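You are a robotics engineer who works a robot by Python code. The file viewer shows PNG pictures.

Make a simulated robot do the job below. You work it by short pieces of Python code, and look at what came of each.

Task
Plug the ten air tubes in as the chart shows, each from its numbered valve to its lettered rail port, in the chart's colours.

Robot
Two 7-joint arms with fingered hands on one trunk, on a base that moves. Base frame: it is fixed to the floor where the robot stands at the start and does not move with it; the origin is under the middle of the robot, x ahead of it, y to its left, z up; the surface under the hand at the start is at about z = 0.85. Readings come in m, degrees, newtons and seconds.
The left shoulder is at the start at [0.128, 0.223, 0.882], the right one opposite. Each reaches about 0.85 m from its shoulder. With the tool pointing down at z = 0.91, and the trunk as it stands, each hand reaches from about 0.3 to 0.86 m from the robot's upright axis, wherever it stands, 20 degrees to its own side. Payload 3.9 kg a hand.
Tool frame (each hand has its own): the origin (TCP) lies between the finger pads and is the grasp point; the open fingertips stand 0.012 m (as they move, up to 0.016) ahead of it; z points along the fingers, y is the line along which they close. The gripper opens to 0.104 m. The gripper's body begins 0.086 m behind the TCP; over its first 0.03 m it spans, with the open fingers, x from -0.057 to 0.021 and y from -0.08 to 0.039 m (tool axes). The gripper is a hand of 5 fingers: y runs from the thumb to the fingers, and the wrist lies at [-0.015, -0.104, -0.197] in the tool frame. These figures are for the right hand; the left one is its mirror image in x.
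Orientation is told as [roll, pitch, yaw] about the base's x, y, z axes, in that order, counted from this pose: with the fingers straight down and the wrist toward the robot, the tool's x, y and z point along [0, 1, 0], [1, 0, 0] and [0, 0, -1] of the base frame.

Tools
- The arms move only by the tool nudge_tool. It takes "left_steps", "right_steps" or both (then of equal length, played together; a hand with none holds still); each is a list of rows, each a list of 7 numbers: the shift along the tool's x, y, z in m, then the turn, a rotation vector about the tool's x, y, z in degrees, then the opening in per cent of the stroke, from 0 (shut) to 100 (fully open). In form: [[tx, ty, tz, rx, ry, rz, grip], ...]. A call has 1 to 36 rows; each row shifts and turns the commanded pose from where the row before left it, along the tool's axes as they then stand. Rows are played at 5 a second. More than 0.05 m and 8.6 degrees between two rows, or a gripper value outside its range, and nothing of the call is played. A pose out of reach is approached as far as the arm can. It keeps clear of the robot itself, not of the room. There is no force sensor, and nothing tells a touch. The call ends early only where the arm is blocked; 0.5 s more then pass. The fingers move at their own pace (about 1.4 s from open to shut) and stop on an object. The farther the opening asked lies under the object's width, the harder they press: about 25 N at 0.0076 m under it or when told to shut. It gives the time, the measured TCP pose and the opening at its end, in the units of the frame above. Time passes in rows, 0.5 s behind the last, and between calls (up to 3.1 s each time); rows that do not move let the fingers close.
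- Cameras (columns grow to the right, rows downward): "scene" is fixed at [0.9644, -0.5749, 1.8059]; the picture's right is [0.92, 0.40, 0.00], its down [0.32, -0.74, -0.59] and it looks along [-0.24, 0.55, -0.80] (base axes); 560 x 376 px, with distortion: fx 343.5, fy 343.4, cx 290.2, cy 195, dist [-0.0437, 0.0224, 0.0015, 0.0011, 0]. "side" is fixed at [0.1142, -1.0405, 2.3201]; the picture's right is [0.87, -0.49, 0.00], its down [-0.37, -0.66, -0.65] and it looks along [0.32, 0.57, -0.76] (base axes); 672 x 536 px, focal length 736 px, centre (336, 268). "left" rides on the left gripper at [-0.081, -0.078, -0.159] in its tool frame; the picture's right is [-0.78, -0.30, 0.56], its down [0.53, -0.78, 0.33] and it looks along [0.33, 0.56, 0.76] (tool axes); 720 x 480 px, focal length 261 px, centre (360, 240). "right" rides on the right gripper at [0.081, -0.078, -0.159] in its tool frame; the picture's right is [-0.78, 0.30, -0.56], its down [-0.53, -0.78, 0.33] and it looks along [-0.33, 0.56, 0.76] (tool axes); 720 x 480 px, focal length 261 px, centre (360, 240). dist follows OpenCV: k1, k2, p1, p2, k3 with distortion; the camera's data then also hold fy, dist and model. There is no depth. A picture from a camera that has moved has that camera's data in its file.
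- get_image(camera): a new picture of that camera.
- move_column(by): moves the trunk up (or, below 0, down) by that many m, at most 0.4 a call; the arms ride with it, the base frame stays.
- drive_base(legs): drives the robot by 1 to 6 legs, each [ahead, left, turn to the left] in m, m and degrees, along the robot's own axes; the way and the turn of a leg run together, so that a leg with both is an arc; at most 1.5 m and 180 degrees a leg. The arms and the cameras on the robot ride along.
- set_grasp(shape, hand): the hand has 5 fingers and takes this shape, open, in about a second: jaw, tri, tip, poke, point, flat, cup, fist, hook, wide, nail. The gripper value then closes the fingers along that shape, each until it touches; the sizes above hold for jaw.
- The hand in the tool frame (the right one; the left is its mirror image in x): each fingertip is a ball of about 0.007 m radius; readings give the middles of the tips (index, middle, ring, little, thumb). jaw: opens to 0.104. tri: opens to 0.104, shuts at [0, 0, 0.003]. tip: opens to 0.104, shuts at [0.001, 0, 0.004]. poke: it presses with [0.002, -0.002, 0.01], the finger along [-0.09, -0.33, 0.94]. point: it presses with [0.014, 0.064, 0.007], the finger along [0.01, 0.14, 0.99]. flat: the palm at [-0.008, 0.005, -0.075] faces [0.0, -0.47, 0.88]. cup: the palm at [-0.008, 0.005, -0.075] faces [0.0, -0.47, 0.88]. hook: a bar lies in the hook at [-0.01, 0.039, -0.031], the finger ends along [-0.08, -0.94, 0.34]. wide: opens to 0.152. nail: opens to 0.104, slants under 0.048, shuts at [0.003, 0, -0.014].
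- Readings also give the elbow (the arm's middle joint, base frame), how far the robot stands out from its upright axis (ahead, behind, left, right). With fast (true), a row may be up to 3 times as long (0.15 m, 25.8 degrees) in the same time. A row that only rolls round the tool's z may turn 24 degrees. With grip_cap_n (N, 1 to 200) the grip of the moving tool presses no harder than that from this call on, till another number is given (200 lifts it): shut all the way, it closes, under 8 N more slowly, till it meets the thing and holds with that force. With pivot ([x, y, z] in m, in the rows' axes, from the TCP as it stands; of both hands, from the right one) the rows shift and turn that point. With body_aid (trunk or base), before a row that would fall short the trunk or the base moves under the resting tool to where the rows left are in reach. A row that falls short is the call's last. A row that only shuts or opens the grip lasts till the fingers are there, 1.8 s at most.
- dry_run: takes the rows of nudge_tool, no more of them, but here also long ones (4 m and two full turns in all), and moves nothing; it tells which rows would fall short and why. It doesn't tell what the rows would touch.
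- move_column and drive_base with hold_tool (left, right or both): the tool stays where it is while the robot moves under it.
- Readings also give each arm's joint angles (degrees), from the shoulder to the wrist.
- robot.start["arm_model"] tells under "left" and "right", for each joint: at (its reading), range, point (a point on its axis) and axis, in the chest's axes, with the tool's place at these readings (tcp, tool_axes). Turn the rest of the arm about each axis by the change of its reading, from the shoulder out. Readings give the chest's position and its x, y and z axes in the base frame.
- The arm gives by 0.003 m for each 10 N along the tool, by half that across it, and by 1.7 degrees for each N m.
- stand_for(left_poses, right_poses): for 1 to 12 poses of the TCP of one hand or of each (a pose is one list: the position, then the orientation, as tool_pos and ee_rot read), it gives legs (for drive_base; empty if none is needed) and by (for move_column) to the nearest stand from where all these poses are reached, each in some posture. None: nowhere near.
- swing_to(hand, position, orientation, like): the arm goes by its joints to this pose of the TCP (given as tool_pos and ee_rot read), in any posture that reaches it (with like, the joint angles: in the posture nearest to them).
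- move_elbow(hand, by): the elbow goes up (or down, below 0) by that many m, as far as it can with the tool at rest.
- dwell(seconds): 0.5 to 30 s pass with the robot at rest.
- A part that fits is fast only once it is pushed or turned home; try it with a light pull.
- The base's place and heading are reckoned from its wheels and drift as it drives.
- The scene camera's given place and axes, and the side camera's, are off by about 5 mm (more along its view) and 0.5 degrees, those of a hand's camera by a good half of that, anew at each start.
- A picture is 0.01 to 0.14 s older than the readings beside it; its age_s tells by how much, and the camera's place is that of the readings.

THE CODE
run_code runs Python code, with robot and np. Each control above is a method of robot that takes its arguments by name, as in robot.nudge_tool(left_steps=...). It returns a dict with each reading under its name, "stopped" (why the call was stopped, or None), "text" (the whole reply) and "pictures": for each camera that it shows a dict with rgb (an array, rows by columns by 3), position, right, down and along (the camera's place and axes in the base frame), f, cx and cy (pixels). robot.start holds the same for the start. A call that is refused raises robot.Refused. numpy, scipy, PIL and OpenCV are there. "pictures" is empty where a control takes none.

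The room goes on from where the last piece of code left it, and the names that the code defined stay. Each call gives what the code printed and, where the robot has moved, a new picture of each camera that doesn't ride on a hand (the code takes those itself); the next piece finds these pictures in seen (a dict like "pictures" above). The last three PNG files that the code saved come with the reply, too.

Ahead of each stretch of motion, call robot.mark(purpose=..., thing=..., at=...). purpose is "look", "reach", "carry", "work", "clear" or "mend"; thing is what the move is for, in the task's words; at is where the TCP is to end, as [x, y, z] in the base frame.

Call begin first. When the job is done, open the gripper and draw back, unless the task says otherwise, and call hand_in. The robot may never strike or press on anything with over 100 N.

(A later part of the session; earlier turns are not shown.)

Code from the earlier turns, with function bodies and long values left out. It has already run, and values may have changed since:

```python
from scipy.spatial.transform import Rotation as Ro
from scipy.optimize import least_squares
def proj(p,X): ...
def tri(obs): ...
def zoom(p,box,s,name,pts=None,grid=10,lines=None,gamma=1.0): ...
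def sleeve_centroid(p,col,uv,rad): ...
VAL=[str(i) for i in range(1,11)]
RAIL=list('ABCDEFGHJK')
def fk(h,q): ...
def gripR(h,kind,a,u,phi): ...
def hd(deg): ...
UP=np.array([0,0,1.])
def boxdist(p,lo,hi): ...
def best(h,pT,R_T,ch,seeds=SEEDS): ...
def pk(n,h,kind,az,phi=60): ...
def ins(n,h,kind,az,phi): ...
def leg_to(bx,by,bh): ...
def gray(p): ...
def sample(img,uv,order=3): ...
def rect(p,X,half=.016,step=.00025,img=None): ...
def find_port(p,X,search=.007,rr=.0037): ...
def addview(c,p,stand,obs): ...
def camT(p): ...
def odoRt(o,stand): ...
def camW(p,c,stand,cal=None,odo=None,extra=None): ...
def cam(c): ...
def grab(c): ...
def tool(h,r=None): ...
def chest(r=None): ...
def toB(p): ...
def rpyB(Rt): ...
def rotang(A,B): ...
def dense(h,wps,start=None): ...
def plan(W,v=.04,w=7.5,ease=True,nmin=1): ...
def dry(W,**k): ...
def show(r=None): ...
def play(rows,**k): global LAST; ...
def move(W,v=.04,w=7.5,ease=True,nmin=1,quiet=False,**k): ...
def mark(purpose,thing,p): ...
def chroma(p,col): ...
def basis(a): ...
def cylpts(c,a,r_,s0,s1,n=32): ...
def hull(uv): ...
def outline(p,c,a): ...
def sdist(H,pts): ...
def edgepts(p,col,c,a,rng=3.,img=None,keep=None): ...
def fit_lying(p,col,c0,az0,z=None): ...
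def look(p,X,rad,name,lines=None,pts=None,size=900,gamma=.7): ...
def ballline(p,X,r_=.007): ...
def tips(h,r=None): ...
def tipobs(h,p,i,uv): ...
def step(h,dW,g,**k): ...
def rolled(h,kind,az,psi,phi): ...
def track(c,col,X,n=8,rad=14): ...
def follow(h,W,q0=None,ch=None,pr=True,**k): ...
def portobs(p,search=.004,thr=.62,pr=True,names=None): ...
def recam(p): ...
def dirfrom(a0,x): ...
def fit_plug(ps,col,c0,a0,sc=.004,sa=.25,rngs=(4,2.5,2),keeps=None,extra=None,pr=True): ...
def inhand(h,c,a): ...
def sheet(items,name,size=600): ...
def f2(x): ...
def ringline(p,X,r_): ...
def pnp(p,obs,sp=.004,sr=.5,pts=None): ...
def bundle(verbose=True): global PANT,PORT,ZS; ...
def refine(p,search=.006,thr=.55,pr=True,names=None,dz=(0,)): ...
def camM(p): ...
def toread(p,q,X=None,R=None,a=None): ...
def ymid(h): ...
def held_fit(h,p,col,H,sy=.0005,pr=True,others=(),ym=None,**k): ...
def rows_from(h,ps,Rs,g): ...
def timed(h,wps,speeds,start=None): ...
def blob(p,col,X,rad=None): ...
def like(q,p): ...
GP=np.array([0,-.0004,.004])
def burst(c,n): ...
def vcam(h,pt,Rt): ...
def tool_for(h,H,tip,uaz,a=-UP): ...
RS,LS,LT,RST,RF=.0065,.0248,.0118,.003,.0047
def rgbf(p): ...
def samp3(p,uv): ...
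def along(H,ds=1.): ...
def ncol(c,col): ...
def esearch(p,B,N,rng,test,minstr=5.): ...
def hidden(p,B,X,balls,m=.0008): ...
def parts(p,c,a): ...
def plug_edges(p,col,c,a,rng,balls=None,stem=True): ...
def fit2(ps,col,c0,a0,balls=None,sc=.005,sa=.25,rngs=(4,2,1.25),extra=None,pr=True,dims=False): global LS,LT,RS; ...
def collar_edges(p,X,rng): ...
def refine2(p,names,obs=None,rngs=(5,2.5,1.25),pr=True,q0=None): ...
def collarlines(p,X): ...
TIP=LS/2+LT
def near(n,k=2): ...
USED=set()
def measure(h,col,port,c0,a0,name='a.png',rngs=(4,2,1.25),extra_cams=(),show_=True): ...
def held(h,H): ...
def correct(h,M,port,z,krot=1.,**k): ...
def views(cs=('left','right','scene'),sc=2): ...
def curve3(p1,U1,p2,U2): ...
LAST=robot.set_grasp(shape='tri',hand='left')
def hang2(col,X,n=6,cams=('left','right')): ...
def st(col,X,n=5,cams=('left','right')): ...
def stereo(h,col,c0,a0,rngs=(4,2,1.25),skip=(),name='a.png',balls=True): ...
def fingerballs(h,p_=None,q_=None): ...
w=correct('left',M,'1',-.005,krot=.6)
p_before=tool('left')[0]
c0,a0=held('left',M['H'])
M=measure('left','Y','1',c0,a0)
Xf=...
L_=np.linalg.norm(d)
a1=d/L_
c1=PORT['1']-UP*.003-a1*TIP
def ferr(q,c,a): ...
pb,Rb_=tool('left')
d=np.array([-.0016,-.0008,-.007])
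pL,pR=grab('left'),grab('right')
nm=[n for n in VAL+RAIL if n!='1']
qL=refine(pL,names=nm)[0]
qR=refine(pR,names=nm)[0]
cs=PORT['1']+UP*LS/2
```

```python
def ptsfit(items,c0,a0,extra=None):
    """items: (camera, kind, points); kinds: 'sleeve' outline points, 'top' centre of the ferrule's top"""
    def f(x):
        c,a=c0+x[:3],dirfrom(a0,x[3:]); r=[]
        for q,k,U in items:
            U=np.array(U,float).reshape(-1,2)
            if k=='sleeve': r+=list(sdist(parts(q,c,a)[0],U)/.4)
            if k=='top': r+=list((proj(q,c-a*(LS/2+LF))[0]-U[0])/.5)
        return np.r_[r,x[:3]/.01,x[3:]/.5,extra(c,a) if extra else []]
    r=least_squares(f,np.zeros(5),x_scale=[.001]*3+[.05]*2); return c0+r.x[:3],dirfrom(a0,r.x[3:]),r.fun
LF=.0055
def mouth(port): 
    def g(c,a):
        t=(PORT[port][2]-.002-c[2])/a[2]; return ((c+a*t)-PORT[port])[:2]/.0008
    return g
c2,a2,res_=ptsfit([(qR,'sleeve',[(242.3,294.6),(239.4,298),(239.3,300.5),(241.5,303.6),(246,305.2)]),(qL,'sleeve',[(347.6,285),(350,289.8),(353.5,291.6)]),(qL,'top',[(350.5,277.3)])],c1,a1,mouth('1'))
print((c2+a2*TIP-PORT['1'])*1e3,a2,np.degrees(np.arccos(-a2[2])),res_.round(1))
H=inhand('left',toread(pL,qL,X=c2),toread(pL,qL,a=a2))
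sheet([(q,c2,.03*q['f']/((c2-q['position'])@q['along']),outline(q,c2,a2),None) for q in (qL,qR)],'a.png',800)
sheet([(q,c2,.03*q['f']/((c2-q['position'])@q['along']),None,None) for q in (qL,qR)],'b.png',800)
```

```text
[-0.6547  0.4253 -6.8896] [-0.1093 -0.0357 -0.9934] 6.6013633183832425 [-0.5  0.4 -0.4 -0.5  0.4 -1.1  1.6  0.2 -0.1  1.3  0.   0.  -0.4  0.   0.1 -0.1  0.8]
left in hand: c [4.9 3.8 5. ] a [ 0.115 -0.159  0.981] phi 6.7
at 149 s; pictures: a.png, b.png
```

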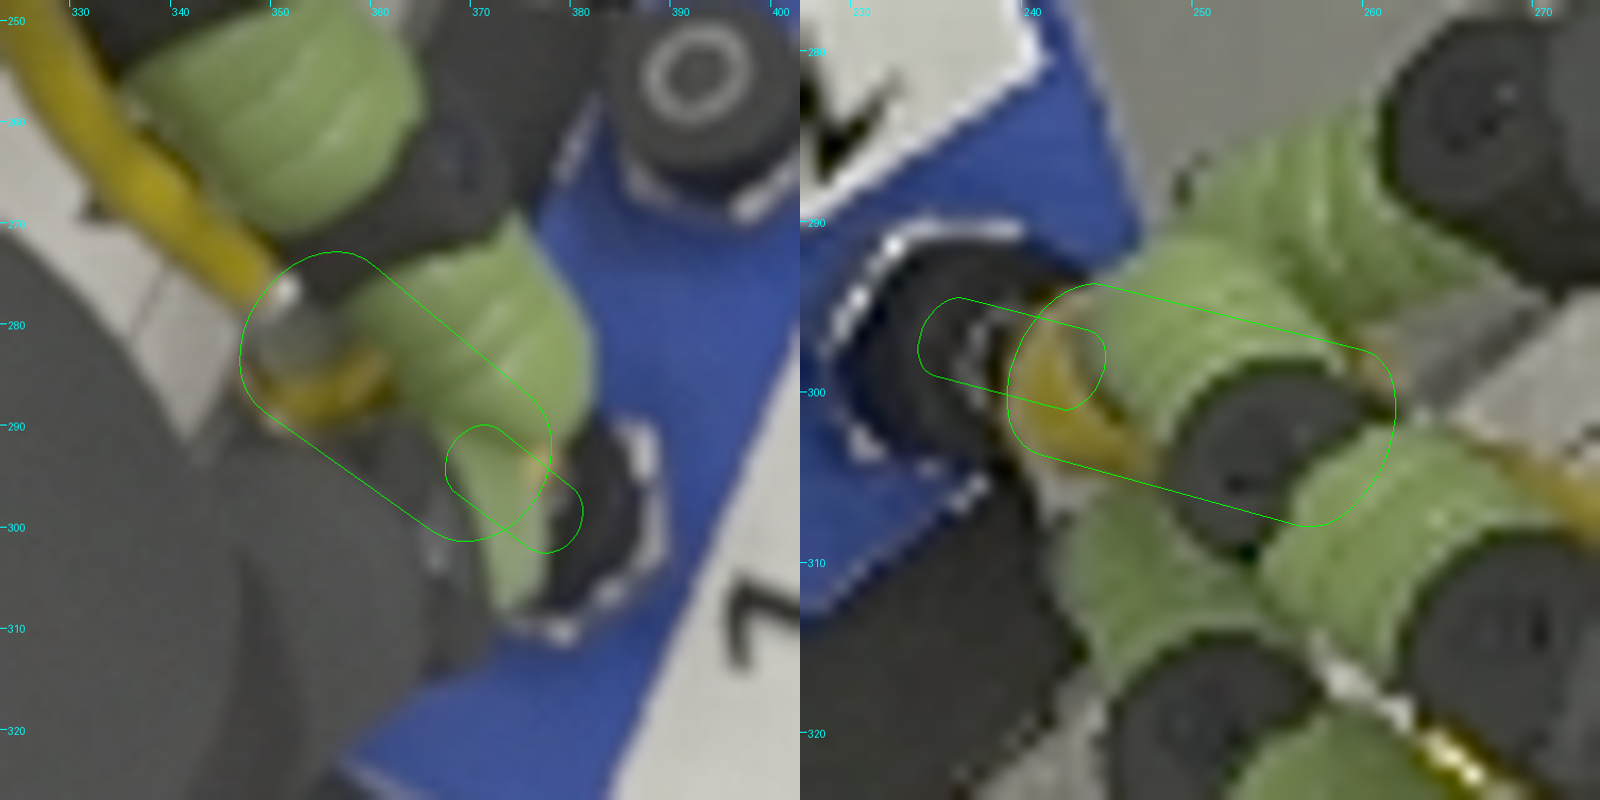

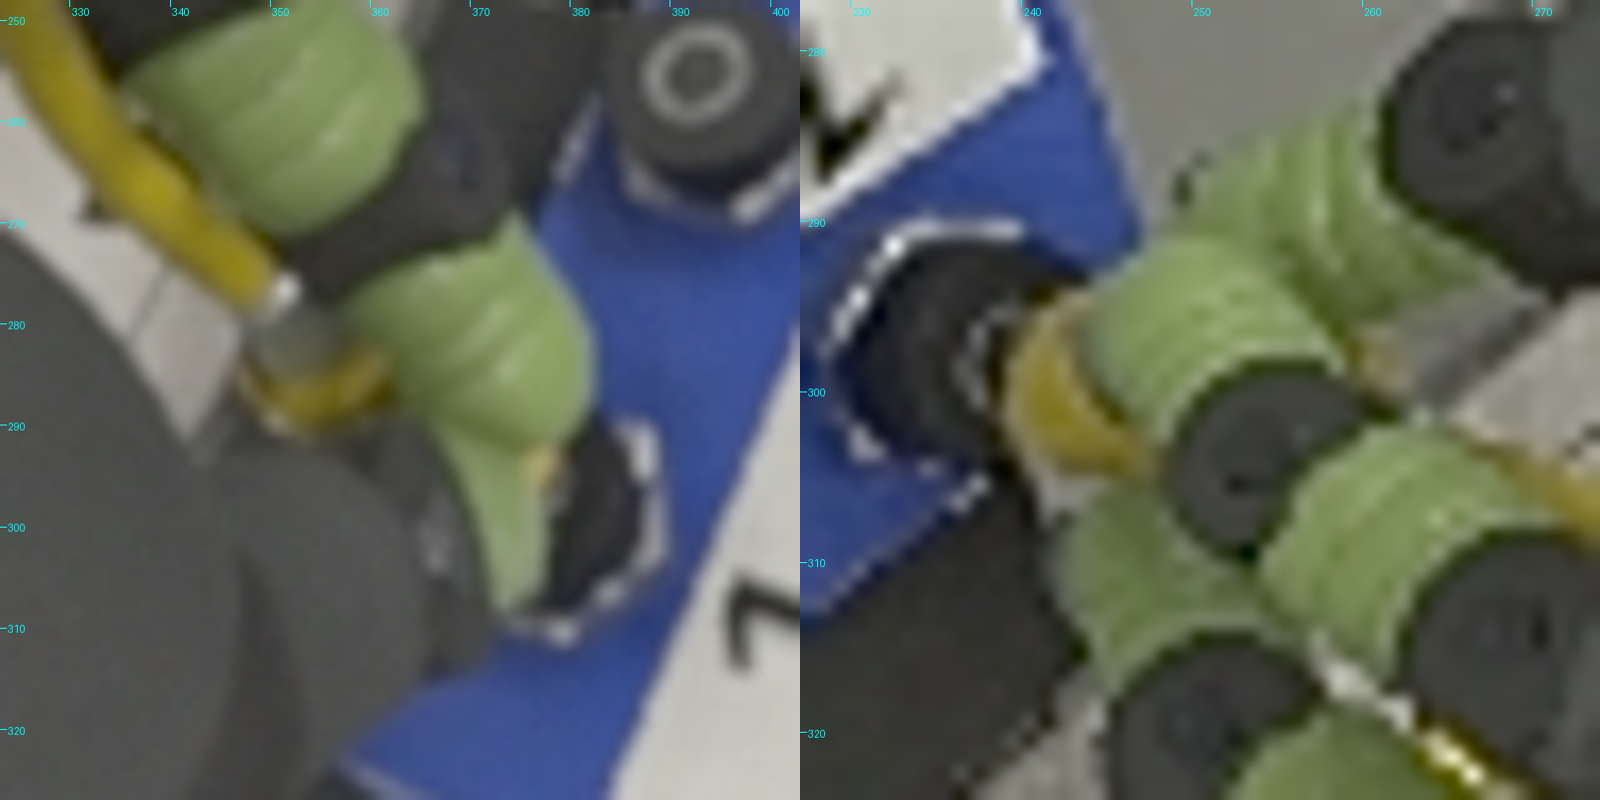

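```python
pb,Rb_=tool('left'); d=np.array([-.001,-.0003,-.008])
play({'left':[step('left',d*[1,1,.5],0),step('left',d*[0,0,.5],0)]})
print('asked',d*1e3,'went',((tool('left')[0]-pb)*1e3).round(1),LAST['left_opening'],LAST['left_fingertips'])
def seatview(port,h,name='a.png',lines=True):
    o='left' if h=='right' else 'right'; P=[grab(h),grab(o)]; nm=[n for n in VAL+RAIL if n!=port and n not in USED]
    Q=[refine(p,names=nm,pr=False,dz=(0,-.003))[0] for p in P]; cs=PORT[port]+UP*LS/2
    sheet([(q,cs,.03*q['f']/((cs-q['position'])@q['along']),(outline(q,cs,-UP)[:1]+collarlines(q,PORT[port])[:1]) if lines else None,None) for q in Q],name,800)
    return P,Q
P,Q=seatview('1','left')
```

```text
asked [-1.  -0.3 -8. ] went [ 2.4 -1.8 -1.2] 0.0026 [[-0.0062, -0.0025, 0.0011], [0.0044, 0.0138, 0.0045], [0.0246, -0.0047, -0.0652], [0.0366, -0.0047, -0.0707], [0.0028, -0.0078, 0.0022]]
at 150 s; pictures: scene, side, a.png
```

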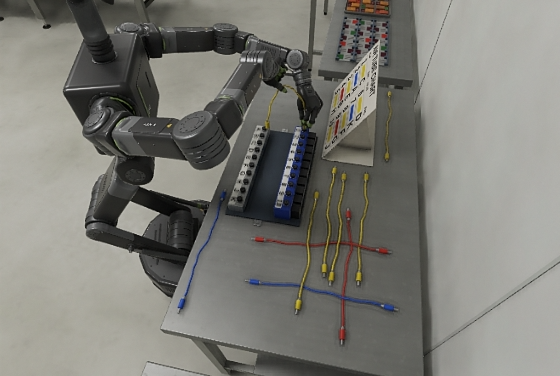

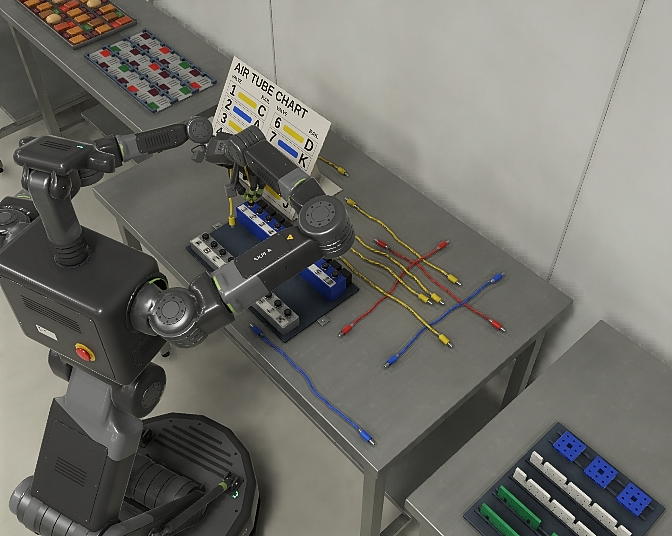

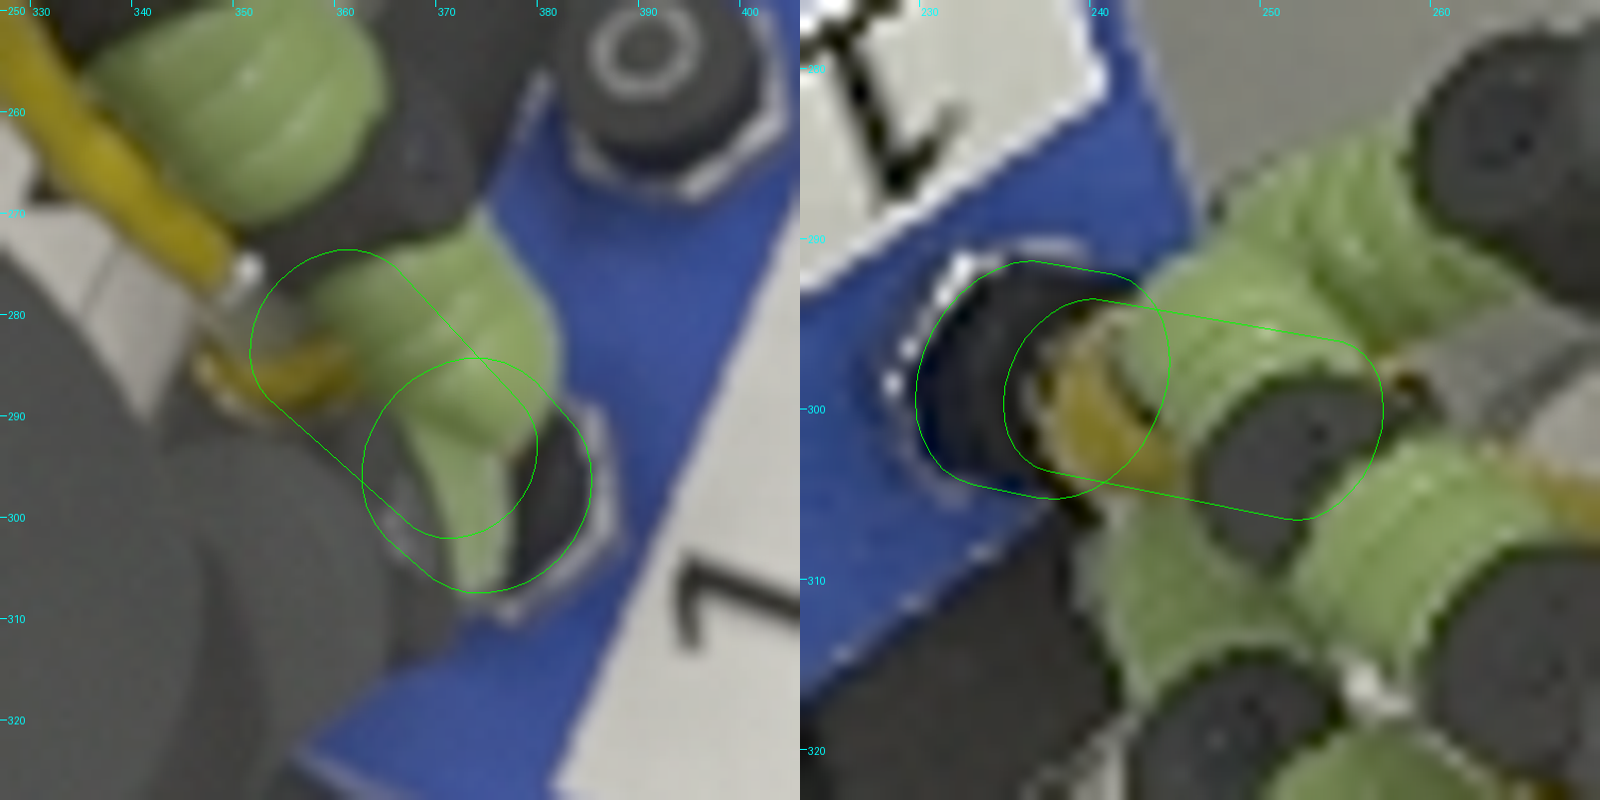

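```python
print('real camera travel',((Q[0]['position']-qL['position'])*1e3).round(1),'read',((P[0]['position']-pL['position'])*1e3).round(1))
def realtool(h,p,q):
    pt,Rt=tool(h); return toread(q,p,X=pt),toread(q,p,R=Rt)
pt_,Rt_=realtool('left',P[0],Q[0]); print(pt_,(pt_-PORT['1'])*1e3, 'before',(toread(qL,pL,X=pb)-PORT['1'])*1e3, 'rot',np.degrees(Ro.from_matrix(Rt_@toread(qL,pL,R=Rb_).T).as_rotvec()))
print(LAST['text'])
c3,a3,res_=ptsfit([(Q[1],'sleeve',[(240.5,294.4),(237.4,298),(237.2,300.5),(239.2,303.6),(243.5,305.0)]),(Q[0],'sleeve',[(346.2,284.5),(349,289.5),(352.5,291.0)]),(Q[0],'top',[(350.6,276.3)])],c2,a2,mouth('1'))
print((c3+a3*TIP-PORT['1'])*1e3,a3,np.degrees(np.arccos(-a3[2])),res_.round(1))
pS,pD=grab('scene'),grab('side')
sheet([(Q[1],c3,.03*Q[1]['f']/((c3-Q[1]['position'])@Q[1]['along']),None,None),(pS,c3,16,outline(pS,c3,a3),None)],'a.png',800)
```

```text
real camera travel [-1.4 -0.  -3.3] read [-1.3  1.8 -2.4]
[0.691  0.1943 0.9456] [-1.2443 -1.7772 21.3283] before [-3.6618  1.854  23.3453] rot [ 0.0309 -0.398  -0.1046]
t: 149.9
left_tool_pos: [0.6341, 0.343, 0.9465]
left_ee_rot: [-12.4, -6.5, -32.9]
left_opening: 0.0026
left_shape: tri
left_fingertips: [[-0.0062, -0.0025, 0.0011], [0.0044, 0.0138, 0.0045], [0.0246, -0.0047, -0.0652], [0.0366, -0.0047, -0.0707], [0.0028, -0.0078, 0.0022]]
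left_joint angles: [78.4, 19.7, -79.1, 58.7, 110.1, -57.4, -34.4]
left_elbow: [0.2577, 0.4713, 1.1305]
right_tool_pos: [0.5779, 0.2856, 1.1236]
right_ee_rot: [-35.2, 0.1, 130.5]
right_opening: 0.0
right_shape: tip
right_fingertips: [[0.0031, 0.003, 0.0044], [-0.0084, -0.0019, -0.0586], [-0.0247, -0.0042, -0.0664], [-0.0368, -0.0052, -0.0692], [-0.0008, -0.0066, 0.004]]
right_joint angles: [113.4, 36.1, -100.9, 104.5, 100.9, -39.0, -40.4]
right_elbow: [0.5969, -0.1594, 1.299]
left joints allow a turn about the tool's z of: [30.0, -60.0]
trunk travel left (down, up): [-0.313, 0.079]
robot x, y, heading: [0.1517, 0.0307, 32.5]
stands out: [0.653, 0.36, 0.389, 0.468]
chest position: [0.1289, 0.0166, 1.1982]
chest axes: [[0.844, 0.5358, -0.023], [-0.5359, 0.8443, -0.0002], [0.0193, 0.0125, 0.9997]]
[ -1.0661   1.0909 -10.1342] [-0.1289 -0.0004 -0.9917] 7.407490893781922 [ 0.1  0.6 -0.1 -0.1 -0.2  0.6  2.3 -0.1 -1.7  2.   0.  -0.  -0.3 -0.1  0.  -0.   1.4]
at 150 s; pictures: a.png
```

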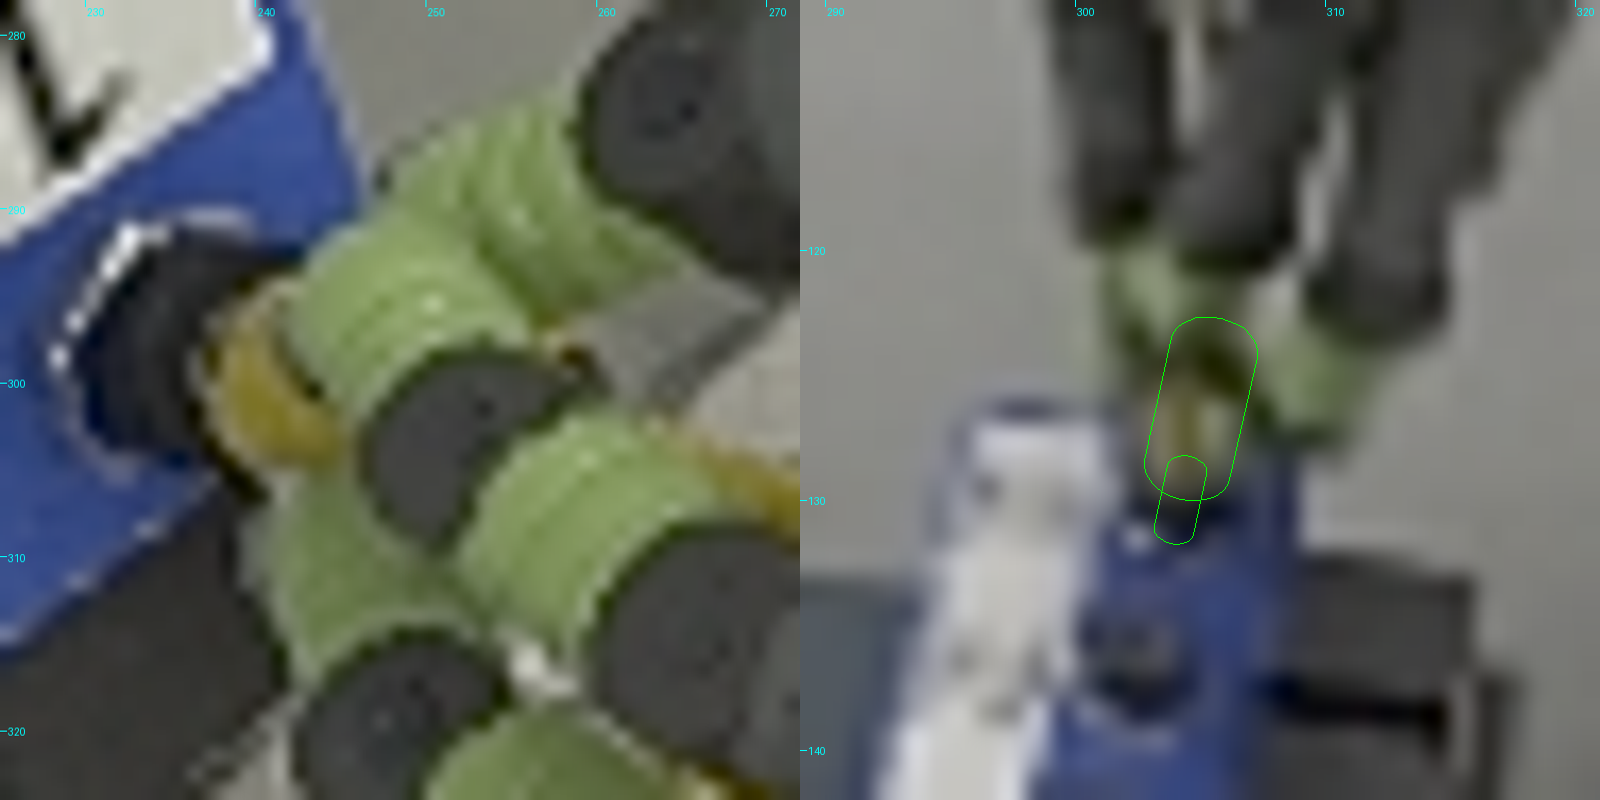

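```python
qprev=Q[0]; d=np.array([-.0025,0,-.004])
play({'left':[step('left',d*[1,1,.5],0),step('left',d*[0,0,.5],0)]})
P,Q=seatview('1','left')
print('asked',d*1e3,'real camera travel',((Q[0]['position']-qprev['position'])*1e3).round(1),LAST['left_opening'],LAST['left_fingertips'])
```

```text
asked [-2.5  0.  -4. ] real camera travel [-1.3 -0.2 -4.4] 0.0027 [[-0.0062, -0.0025, 0.0011], [0.0044, 0.0138, 0.0045], [0.0246, -0.0047, -0.0652], [0.0366, -0.0047, -0.0707], [0.0039, -0.0083, 0.0026]]
at 151 s; pictures: scene, side, a.png
```

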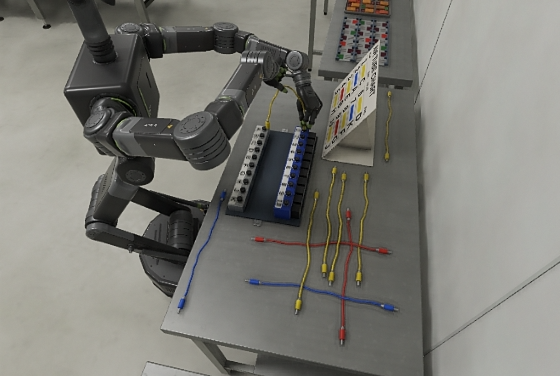

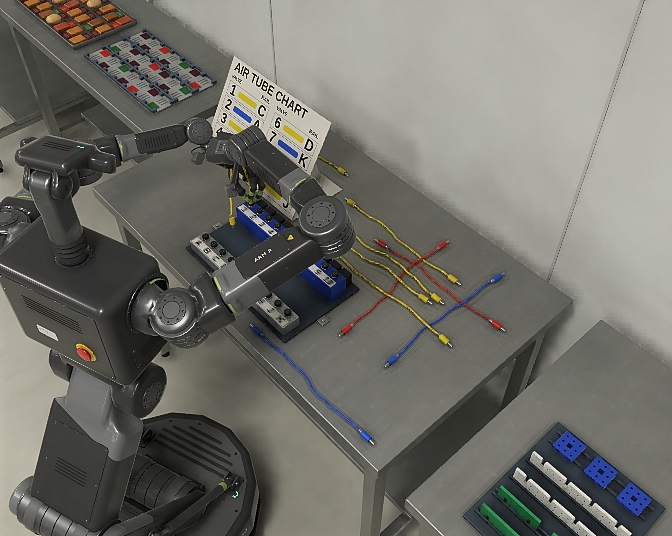

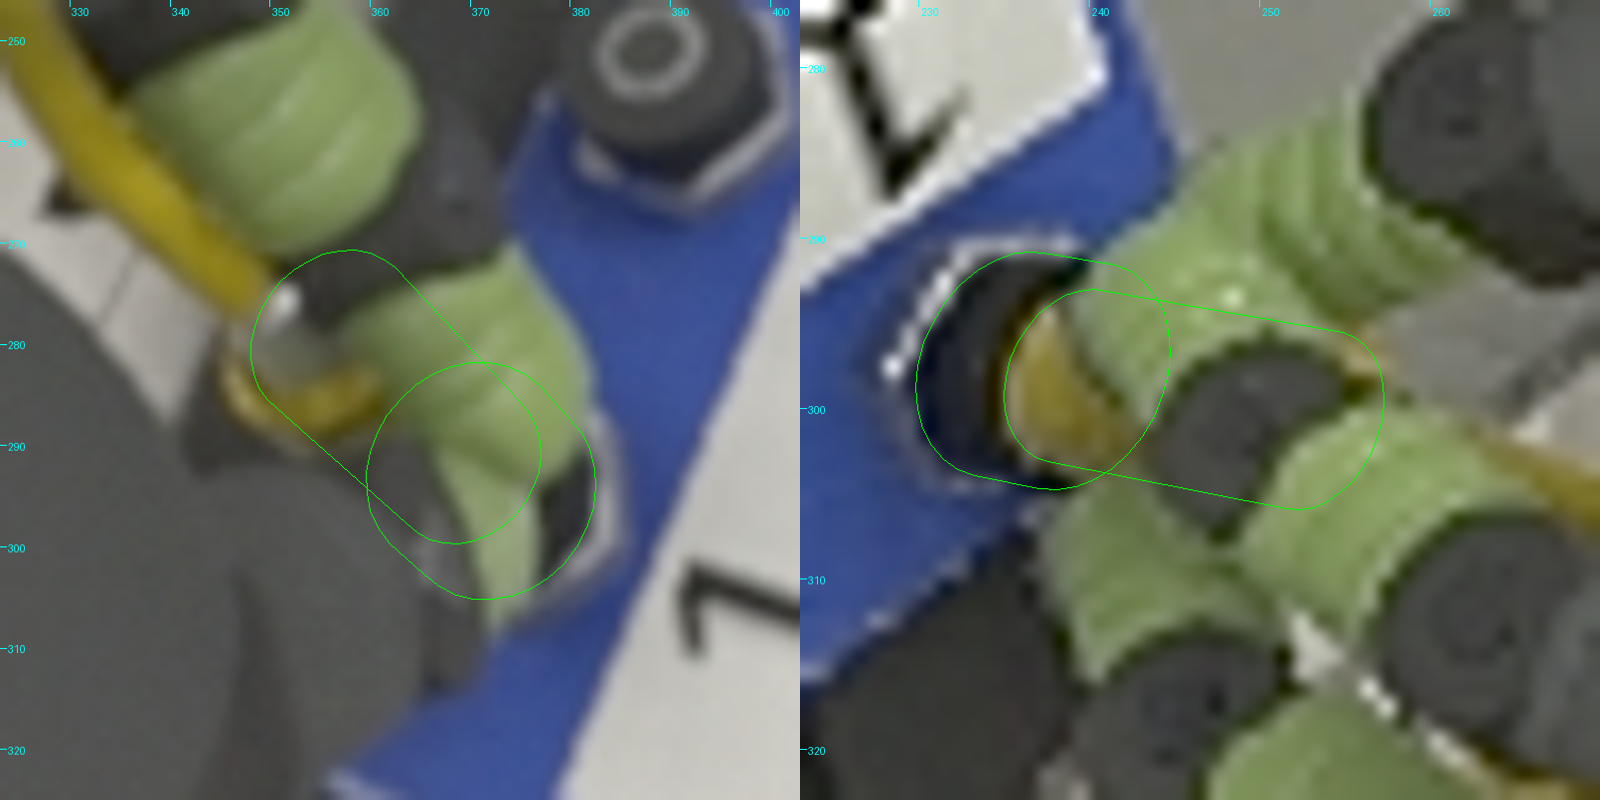

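```python
qprev=Q[0]; d=np.array([0,0,.007])
play({'left':[step('left',d*.5,0),step('left',d*.5,0)]})
P,Q=seatview('1','left')
print('asked',d*1e3,'real camera travel',((Q[0]['position']-qprev['position'])*1e3).round(1),LAST['left_opening'],LAST['left_fingertips'])
```

```text
asked [0. 0. 7.] real camera travel [0.9 0.  1. ] 0.0027 [[-0.0062, -0.0025, 0.0011], [0.0044, 0.0138, 0.0045], [0.0246, -0.0047, -0.0652], [0.0366, -0.0047, -0.0707], [0.0039, -0.0083, 0.0026]]
at 153 s; pictures: scene, side, a.png
```

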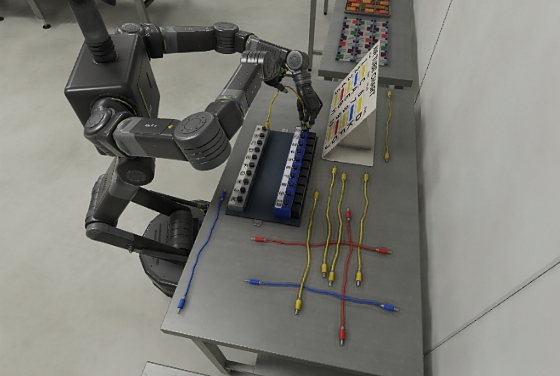

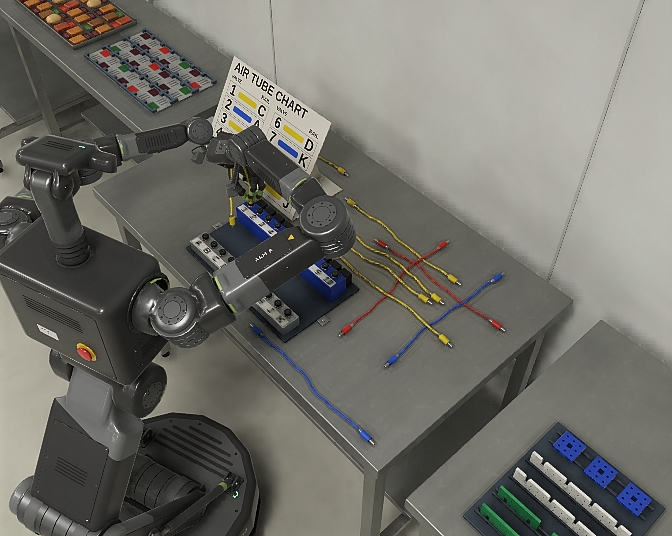

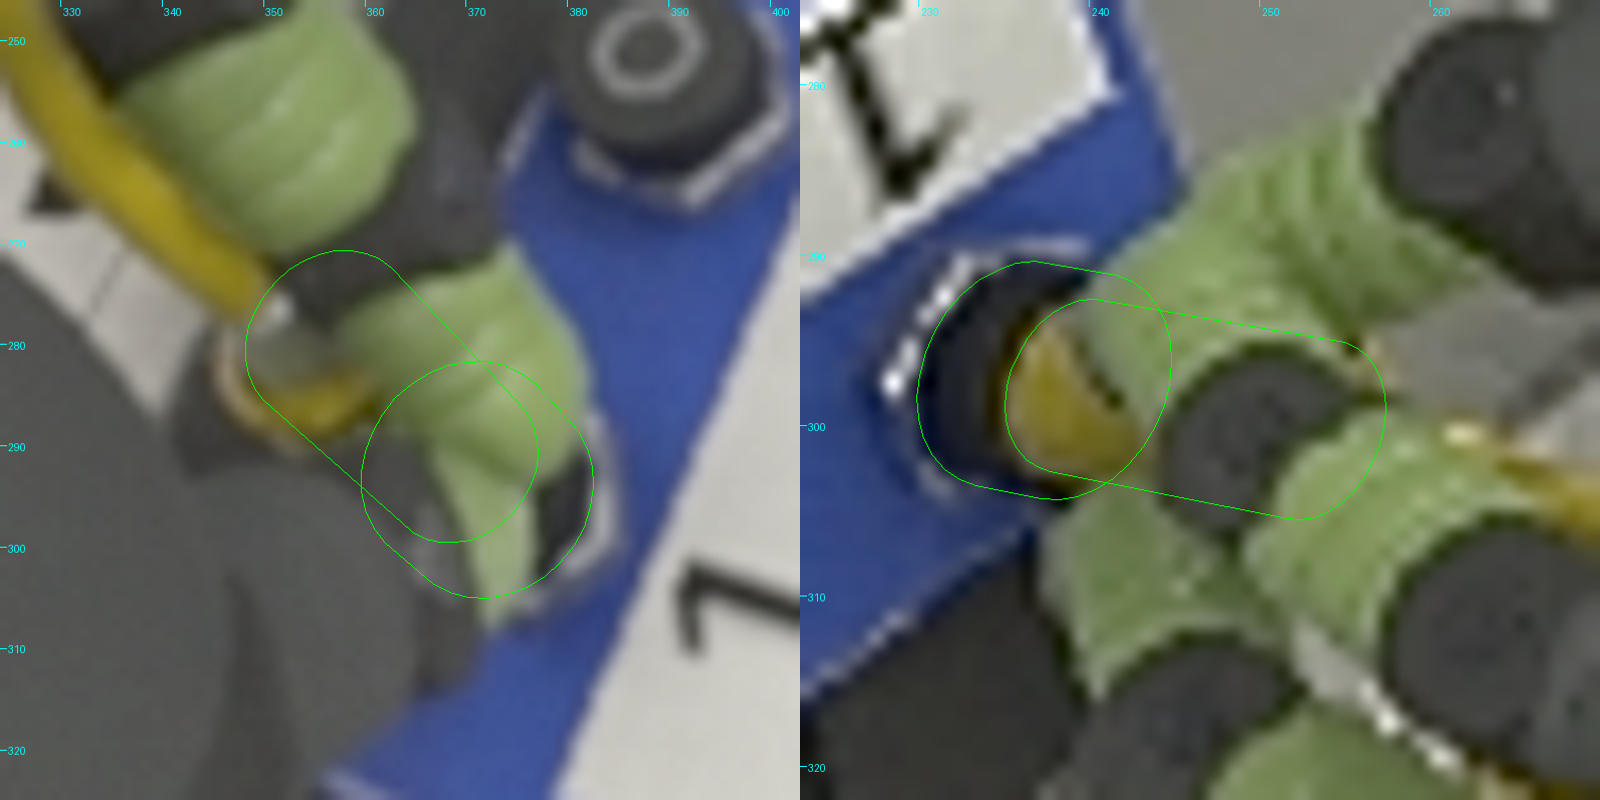

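```python
qprev=Q[0]; d=np.array([0,0,.004])
play({'left':[step('left',d,0)]})
P,Q=seatview('1','left')
print('asked',d*1e3,'real camera travel',((Q[0]['position']-qprev['position'])*1e3).round(1),LAST['left_opening'],LAST['left_fingertips'])
qprev=Q[0]
mark('clear','yellow tube at valve 1',tool('left')[0])
play({'left':[[0,0,0,0,0,0,28]]})
P,Q=seatview('1','left','b.png')
print('opened; real camera travel',((Q[0]['position']-qprev['position'])*1e3).round(1),LAST['left_opening'],LAST['left_fingertips'])
c,a,Es=fit2(Q,'Y',PORT['1']+UP*LS/2,-UP,fingerballs('left',P[0],Q[0])); print((c+a*TIP-PORT['1'])*1e3)
pL,pR=views(('right',))[0],None
```

```text
asked [0. 0. 4.] real camera travel [ 0.4 -0.2  0.9] 0.0027 [[-0.0062, -0.0025, 0.0011], [0.0044, 0.0138, 0.0045], [0.0246, -0.0047, -0.0652], [0.0366, -0.0047, -0.0707], [0.0039, -0.0083, 0.0026]]
opened; real camera travel [-0.3  0.3  0.2] 0.0299 [[-0.0087, 0.022, 0.0036], [0.0085, 0.0224, 0.0047], [0.025, -0.006, -0.0559], [0.0369, -0.0071, -0.0632], [-0.0004, -0.0228, 0.0025]]
fit [0.6919 0.1962 0.9373] [-0.08  -0.034 -0.996] [[73, 5, 14], [48, 12, 11]] [[0.28, 1.35, -0.0], [0.16, -0.01, -0.75]]
[ -2.292   -0.69   -11.7777]
at 155 s; pictures: scene, side, b.png, a.png
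```

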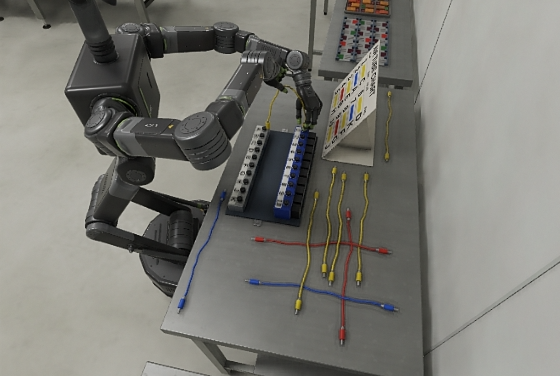

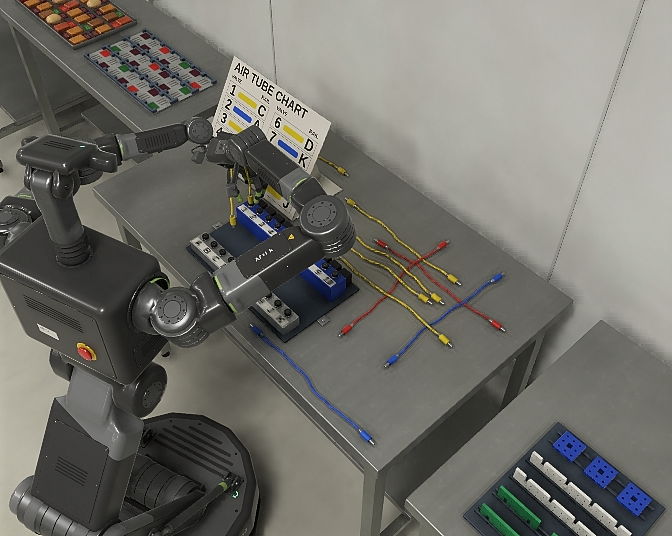

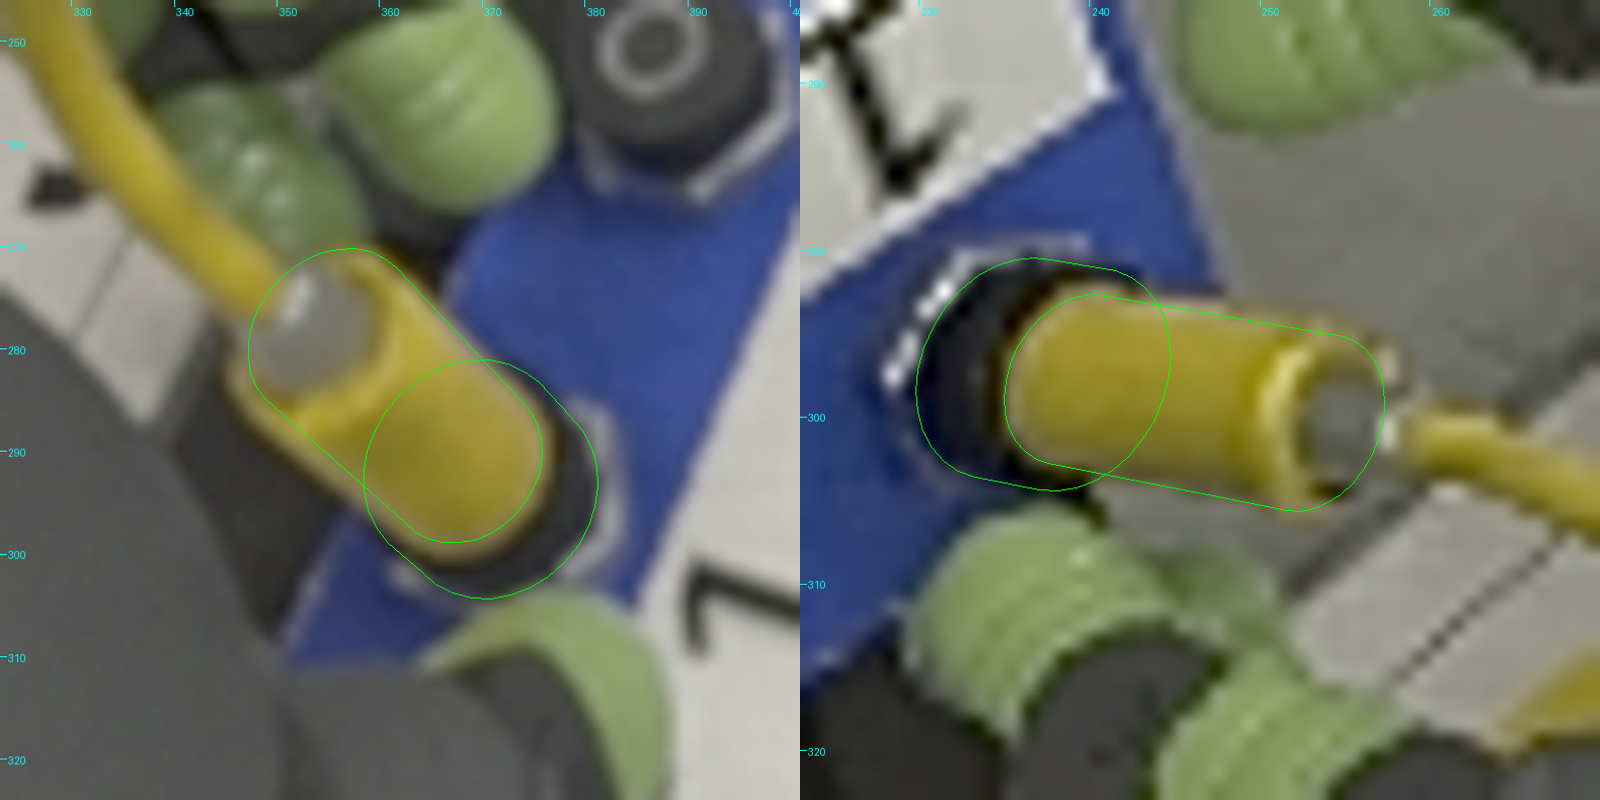

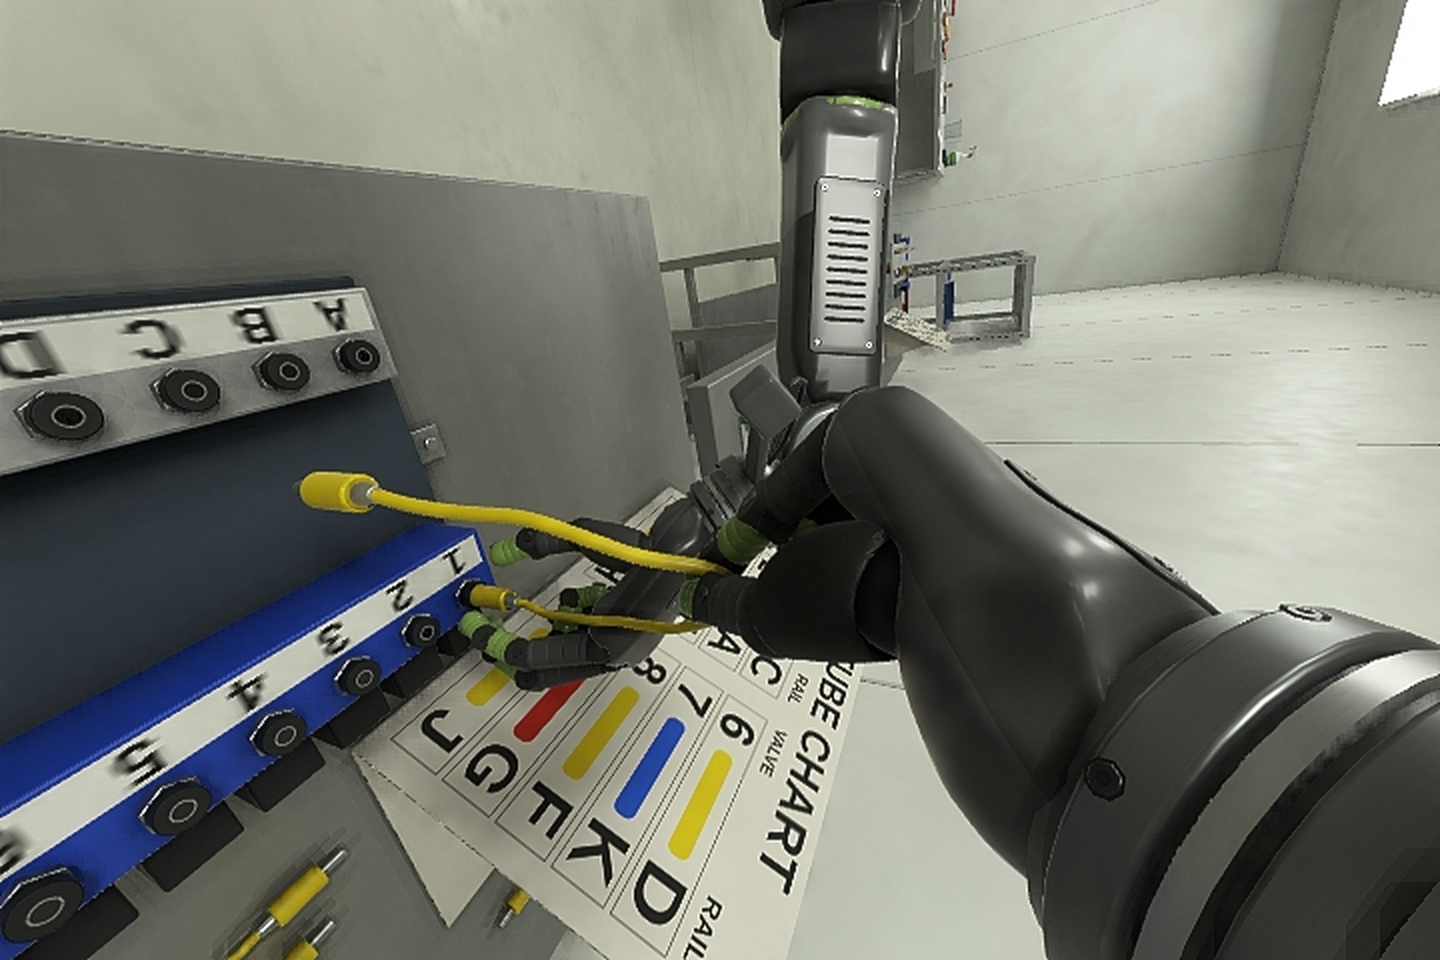

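```python
USED.add('1')
pR,pS,pL=grab('right'),grab('scene'),grab('left')
X0=np.array([.595,.125,.985])
uR=sleeve_centroid(pR,'Y',(168,245),14); uS=blob(pS,'Y',X0,8); X,e=tri([(pR,uR),(pS,uS)]); print(uR,uS,X,e)
def handballs(h,p,R,op=.013,shape='tip'):
    s=1 if h=='right' else -1; y=op/2+.007; L=[]
    def ch(*pts):
        for (a,ra),(b,rb) in zip(pts[:-1],pts[1:]):
            n=max(2,int(np.linalg.norm(np.subtract(a,b))/.009)+1)
            for t in np.linspace(0,1,n): L.append([*(np.array(a)*(1-t)+np.array(b)*t),ra*(1-t)+rb*t])
    ch(((0,-y,.003),.008),((0,-y-.005,-.02),.009),((.002,-y*.7-.018,-.045),.011),((0,-.035,-.075),.019),((-.005,-.04,-.105),.022))
    xs=[0] if shape=='tip' else [.0085,-.0085]
    for x in xs: ch(((x,y,.004),.0074),((x+.001,y+.011,-.01),.008),((x+.003,y*.8+.025,-.03),.009),((x*.8+.008,.027,-.085),.012))
    for x,z in ([(-.008,-.05)] if shape=='tip' else [])+[(-.025,-.057),(-.038,-.063)]:
        ch(((x,-.006,z),.0072),((x,.008,z+.015),.008),((x*1.1,.03,z+.011),.009),((x*1.2,.027,-.088),.011))
    for x in(-.04,-.018,.004): ch(((x,.012,-.095),.017),((x*.8-.003,-.025,-.118),.021))
    ch(((-.015,-.04,-.13),.033),((-.015,-.104,-.197),.046))
    ch(((.02,-.085,-.17),.012),((.07,-.085,-.17),.01)); L.append([.083,-.081,-.166,.024])
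    L=np.array(L); L[:,0]*=s; return np.c_[L[:,:3]@R.T+p,L[:,3]]
def gap(A,B): return (np.linalg.norm(A[:,None,:3]-B[None,:,:3],axis=2)-A[:,None,3]-B[None,:,3]).min()
BOX=[([.428,-.574,.80],[1.125,.617,.853]),([.494,-.185,.85],[.744,.235,.858]),([.658,-.17,.85],[.708,.22,.912]),([.70,-.17,.85],[.738,.22,.90]),([.502,-.17,.85],[.553,.22,.889])]
def envgap(A,skip=(),plugs=None):
    g=[(boxdist(A[:,:3],np.array(lo),np.array(hi))-A[:,3]).min() for lo,hi in BOX]
    for n,P_ in PORT.items():
        for r_,top in [(.0095,P_[2])]+([(.0068,P_[2]+.031)] if n in (USED if plugs is None else plugs) and n not in skip else []):
            dr=np.maximum(np.linalg.norm(A[:,:2]-P_[:2],axis=1)-r_,0); dz=np.maximum(A[:,2]-top,0); g.append((np.hypot(dr,dz)-A[:,3]).min())
    n_=np.array([-.261,0,.154]); n_/=np.linalg.norm(n_); k=(A[:,1]+A[:,3]>.123)&(A[:,2]-A[:,3]<1.114)
    if k.any(): g.append((((A[k,:3]-[.771,0,.853])@n_)-A[k,3]).min())
    return min(g)
pr,Rr_=tool('right'); BR=handballs('right',pr,Rr_,0)
for u in(80,100):
  for phi in(50,55,60):
    Rg=gripR('left','pen',-UP,hd(u),phi); pg=X-Rg@GP; ps=PORT['C']+UP*.0124-Rg@GP
    print(u,phi,'hands at grip',gap(handballs('left',pg,Rg),BR).round(3),'at C',gap(handballs('left',ps,Rg),handballs('right',np.array([.57,.135,1.045]),Rr_,0)).round(3),'env',envgap(handballs('left',ps,Rg)).round(4),best('left',pg,Rg,chest())[:2],best('left',ps,Rg,chest())[:2])
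B_=handballs('left',*tool('left'),.03,'tri'); qv=pR
zoom(pR,(200,150,480,400),3.5,'a.png',lines=[ballline(pR,b[:3],b[3]) for b in B_[::2]])
zoom(pS,(230,20,340,140),8,'b.png',lines=[ballline(pS,b[:3],b[3]) for b in np.r_[B_[::2],BR[::2]]])
```

```text
[163.898  245.0361] [267.7581 125.5956] [0.5753 0.1067 1.0007] [ 0.0661  0.0348 -0.3286  0.2761]
80 50 hands at grip 0.036 at C 0.05 env 0.0055 (1.0, array([ 42.,  21., -34., 103.,  72., -69.,  36.])) (1.0, array([ 30.,  28., -37., 105.,  74., -60.,  27.]))
80 55 hands at grip 0.043 at C 0.061 env 0.0055 (1.0, array([ 41.,  22., -35., 101.,  77., -65.,  34.])) (1.0, array([ 30.,  29., -38., 103.,  80., -56.,  24.]))
80 60 hands at grip 0.051 at C 0.069 env 0.0033 (1.0, array([ 40.,  24., -36., 100.,  83., -61.,  33.])) (np.float64(0.953228096562165), array([ 60.,  44., -83., 100., 120., -24.,  10.]))
100 50 hands at grip 0.047 at C 0.048 env 0.0055 (1.0, array([ 30.,  12., -26., 117.,  44., -76.,  53.])) (1.0, array([ 15.,  19., -26., 118.,  44., -64.,  45.]))
100 55 hands at grip 0.053 at C 0.061 env 0.0022 (1.0, array([ 28.,  14., -26., 116.,  47., -70.,  54.])) (1.0, array([ 14.,  21., -26., 117.,  49., -58.,  45.]))
100 60 hands at grip 0.06 at C 0.074 env -0.0036 (1.0, array([ 26.,  16., -26., 115.,  51., -64.,  54.])) (1.0, array([ 13.,  22., -26., 115.,  55., -52.,  43.]))
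at 155 s; pictures: a.png, b.png
```

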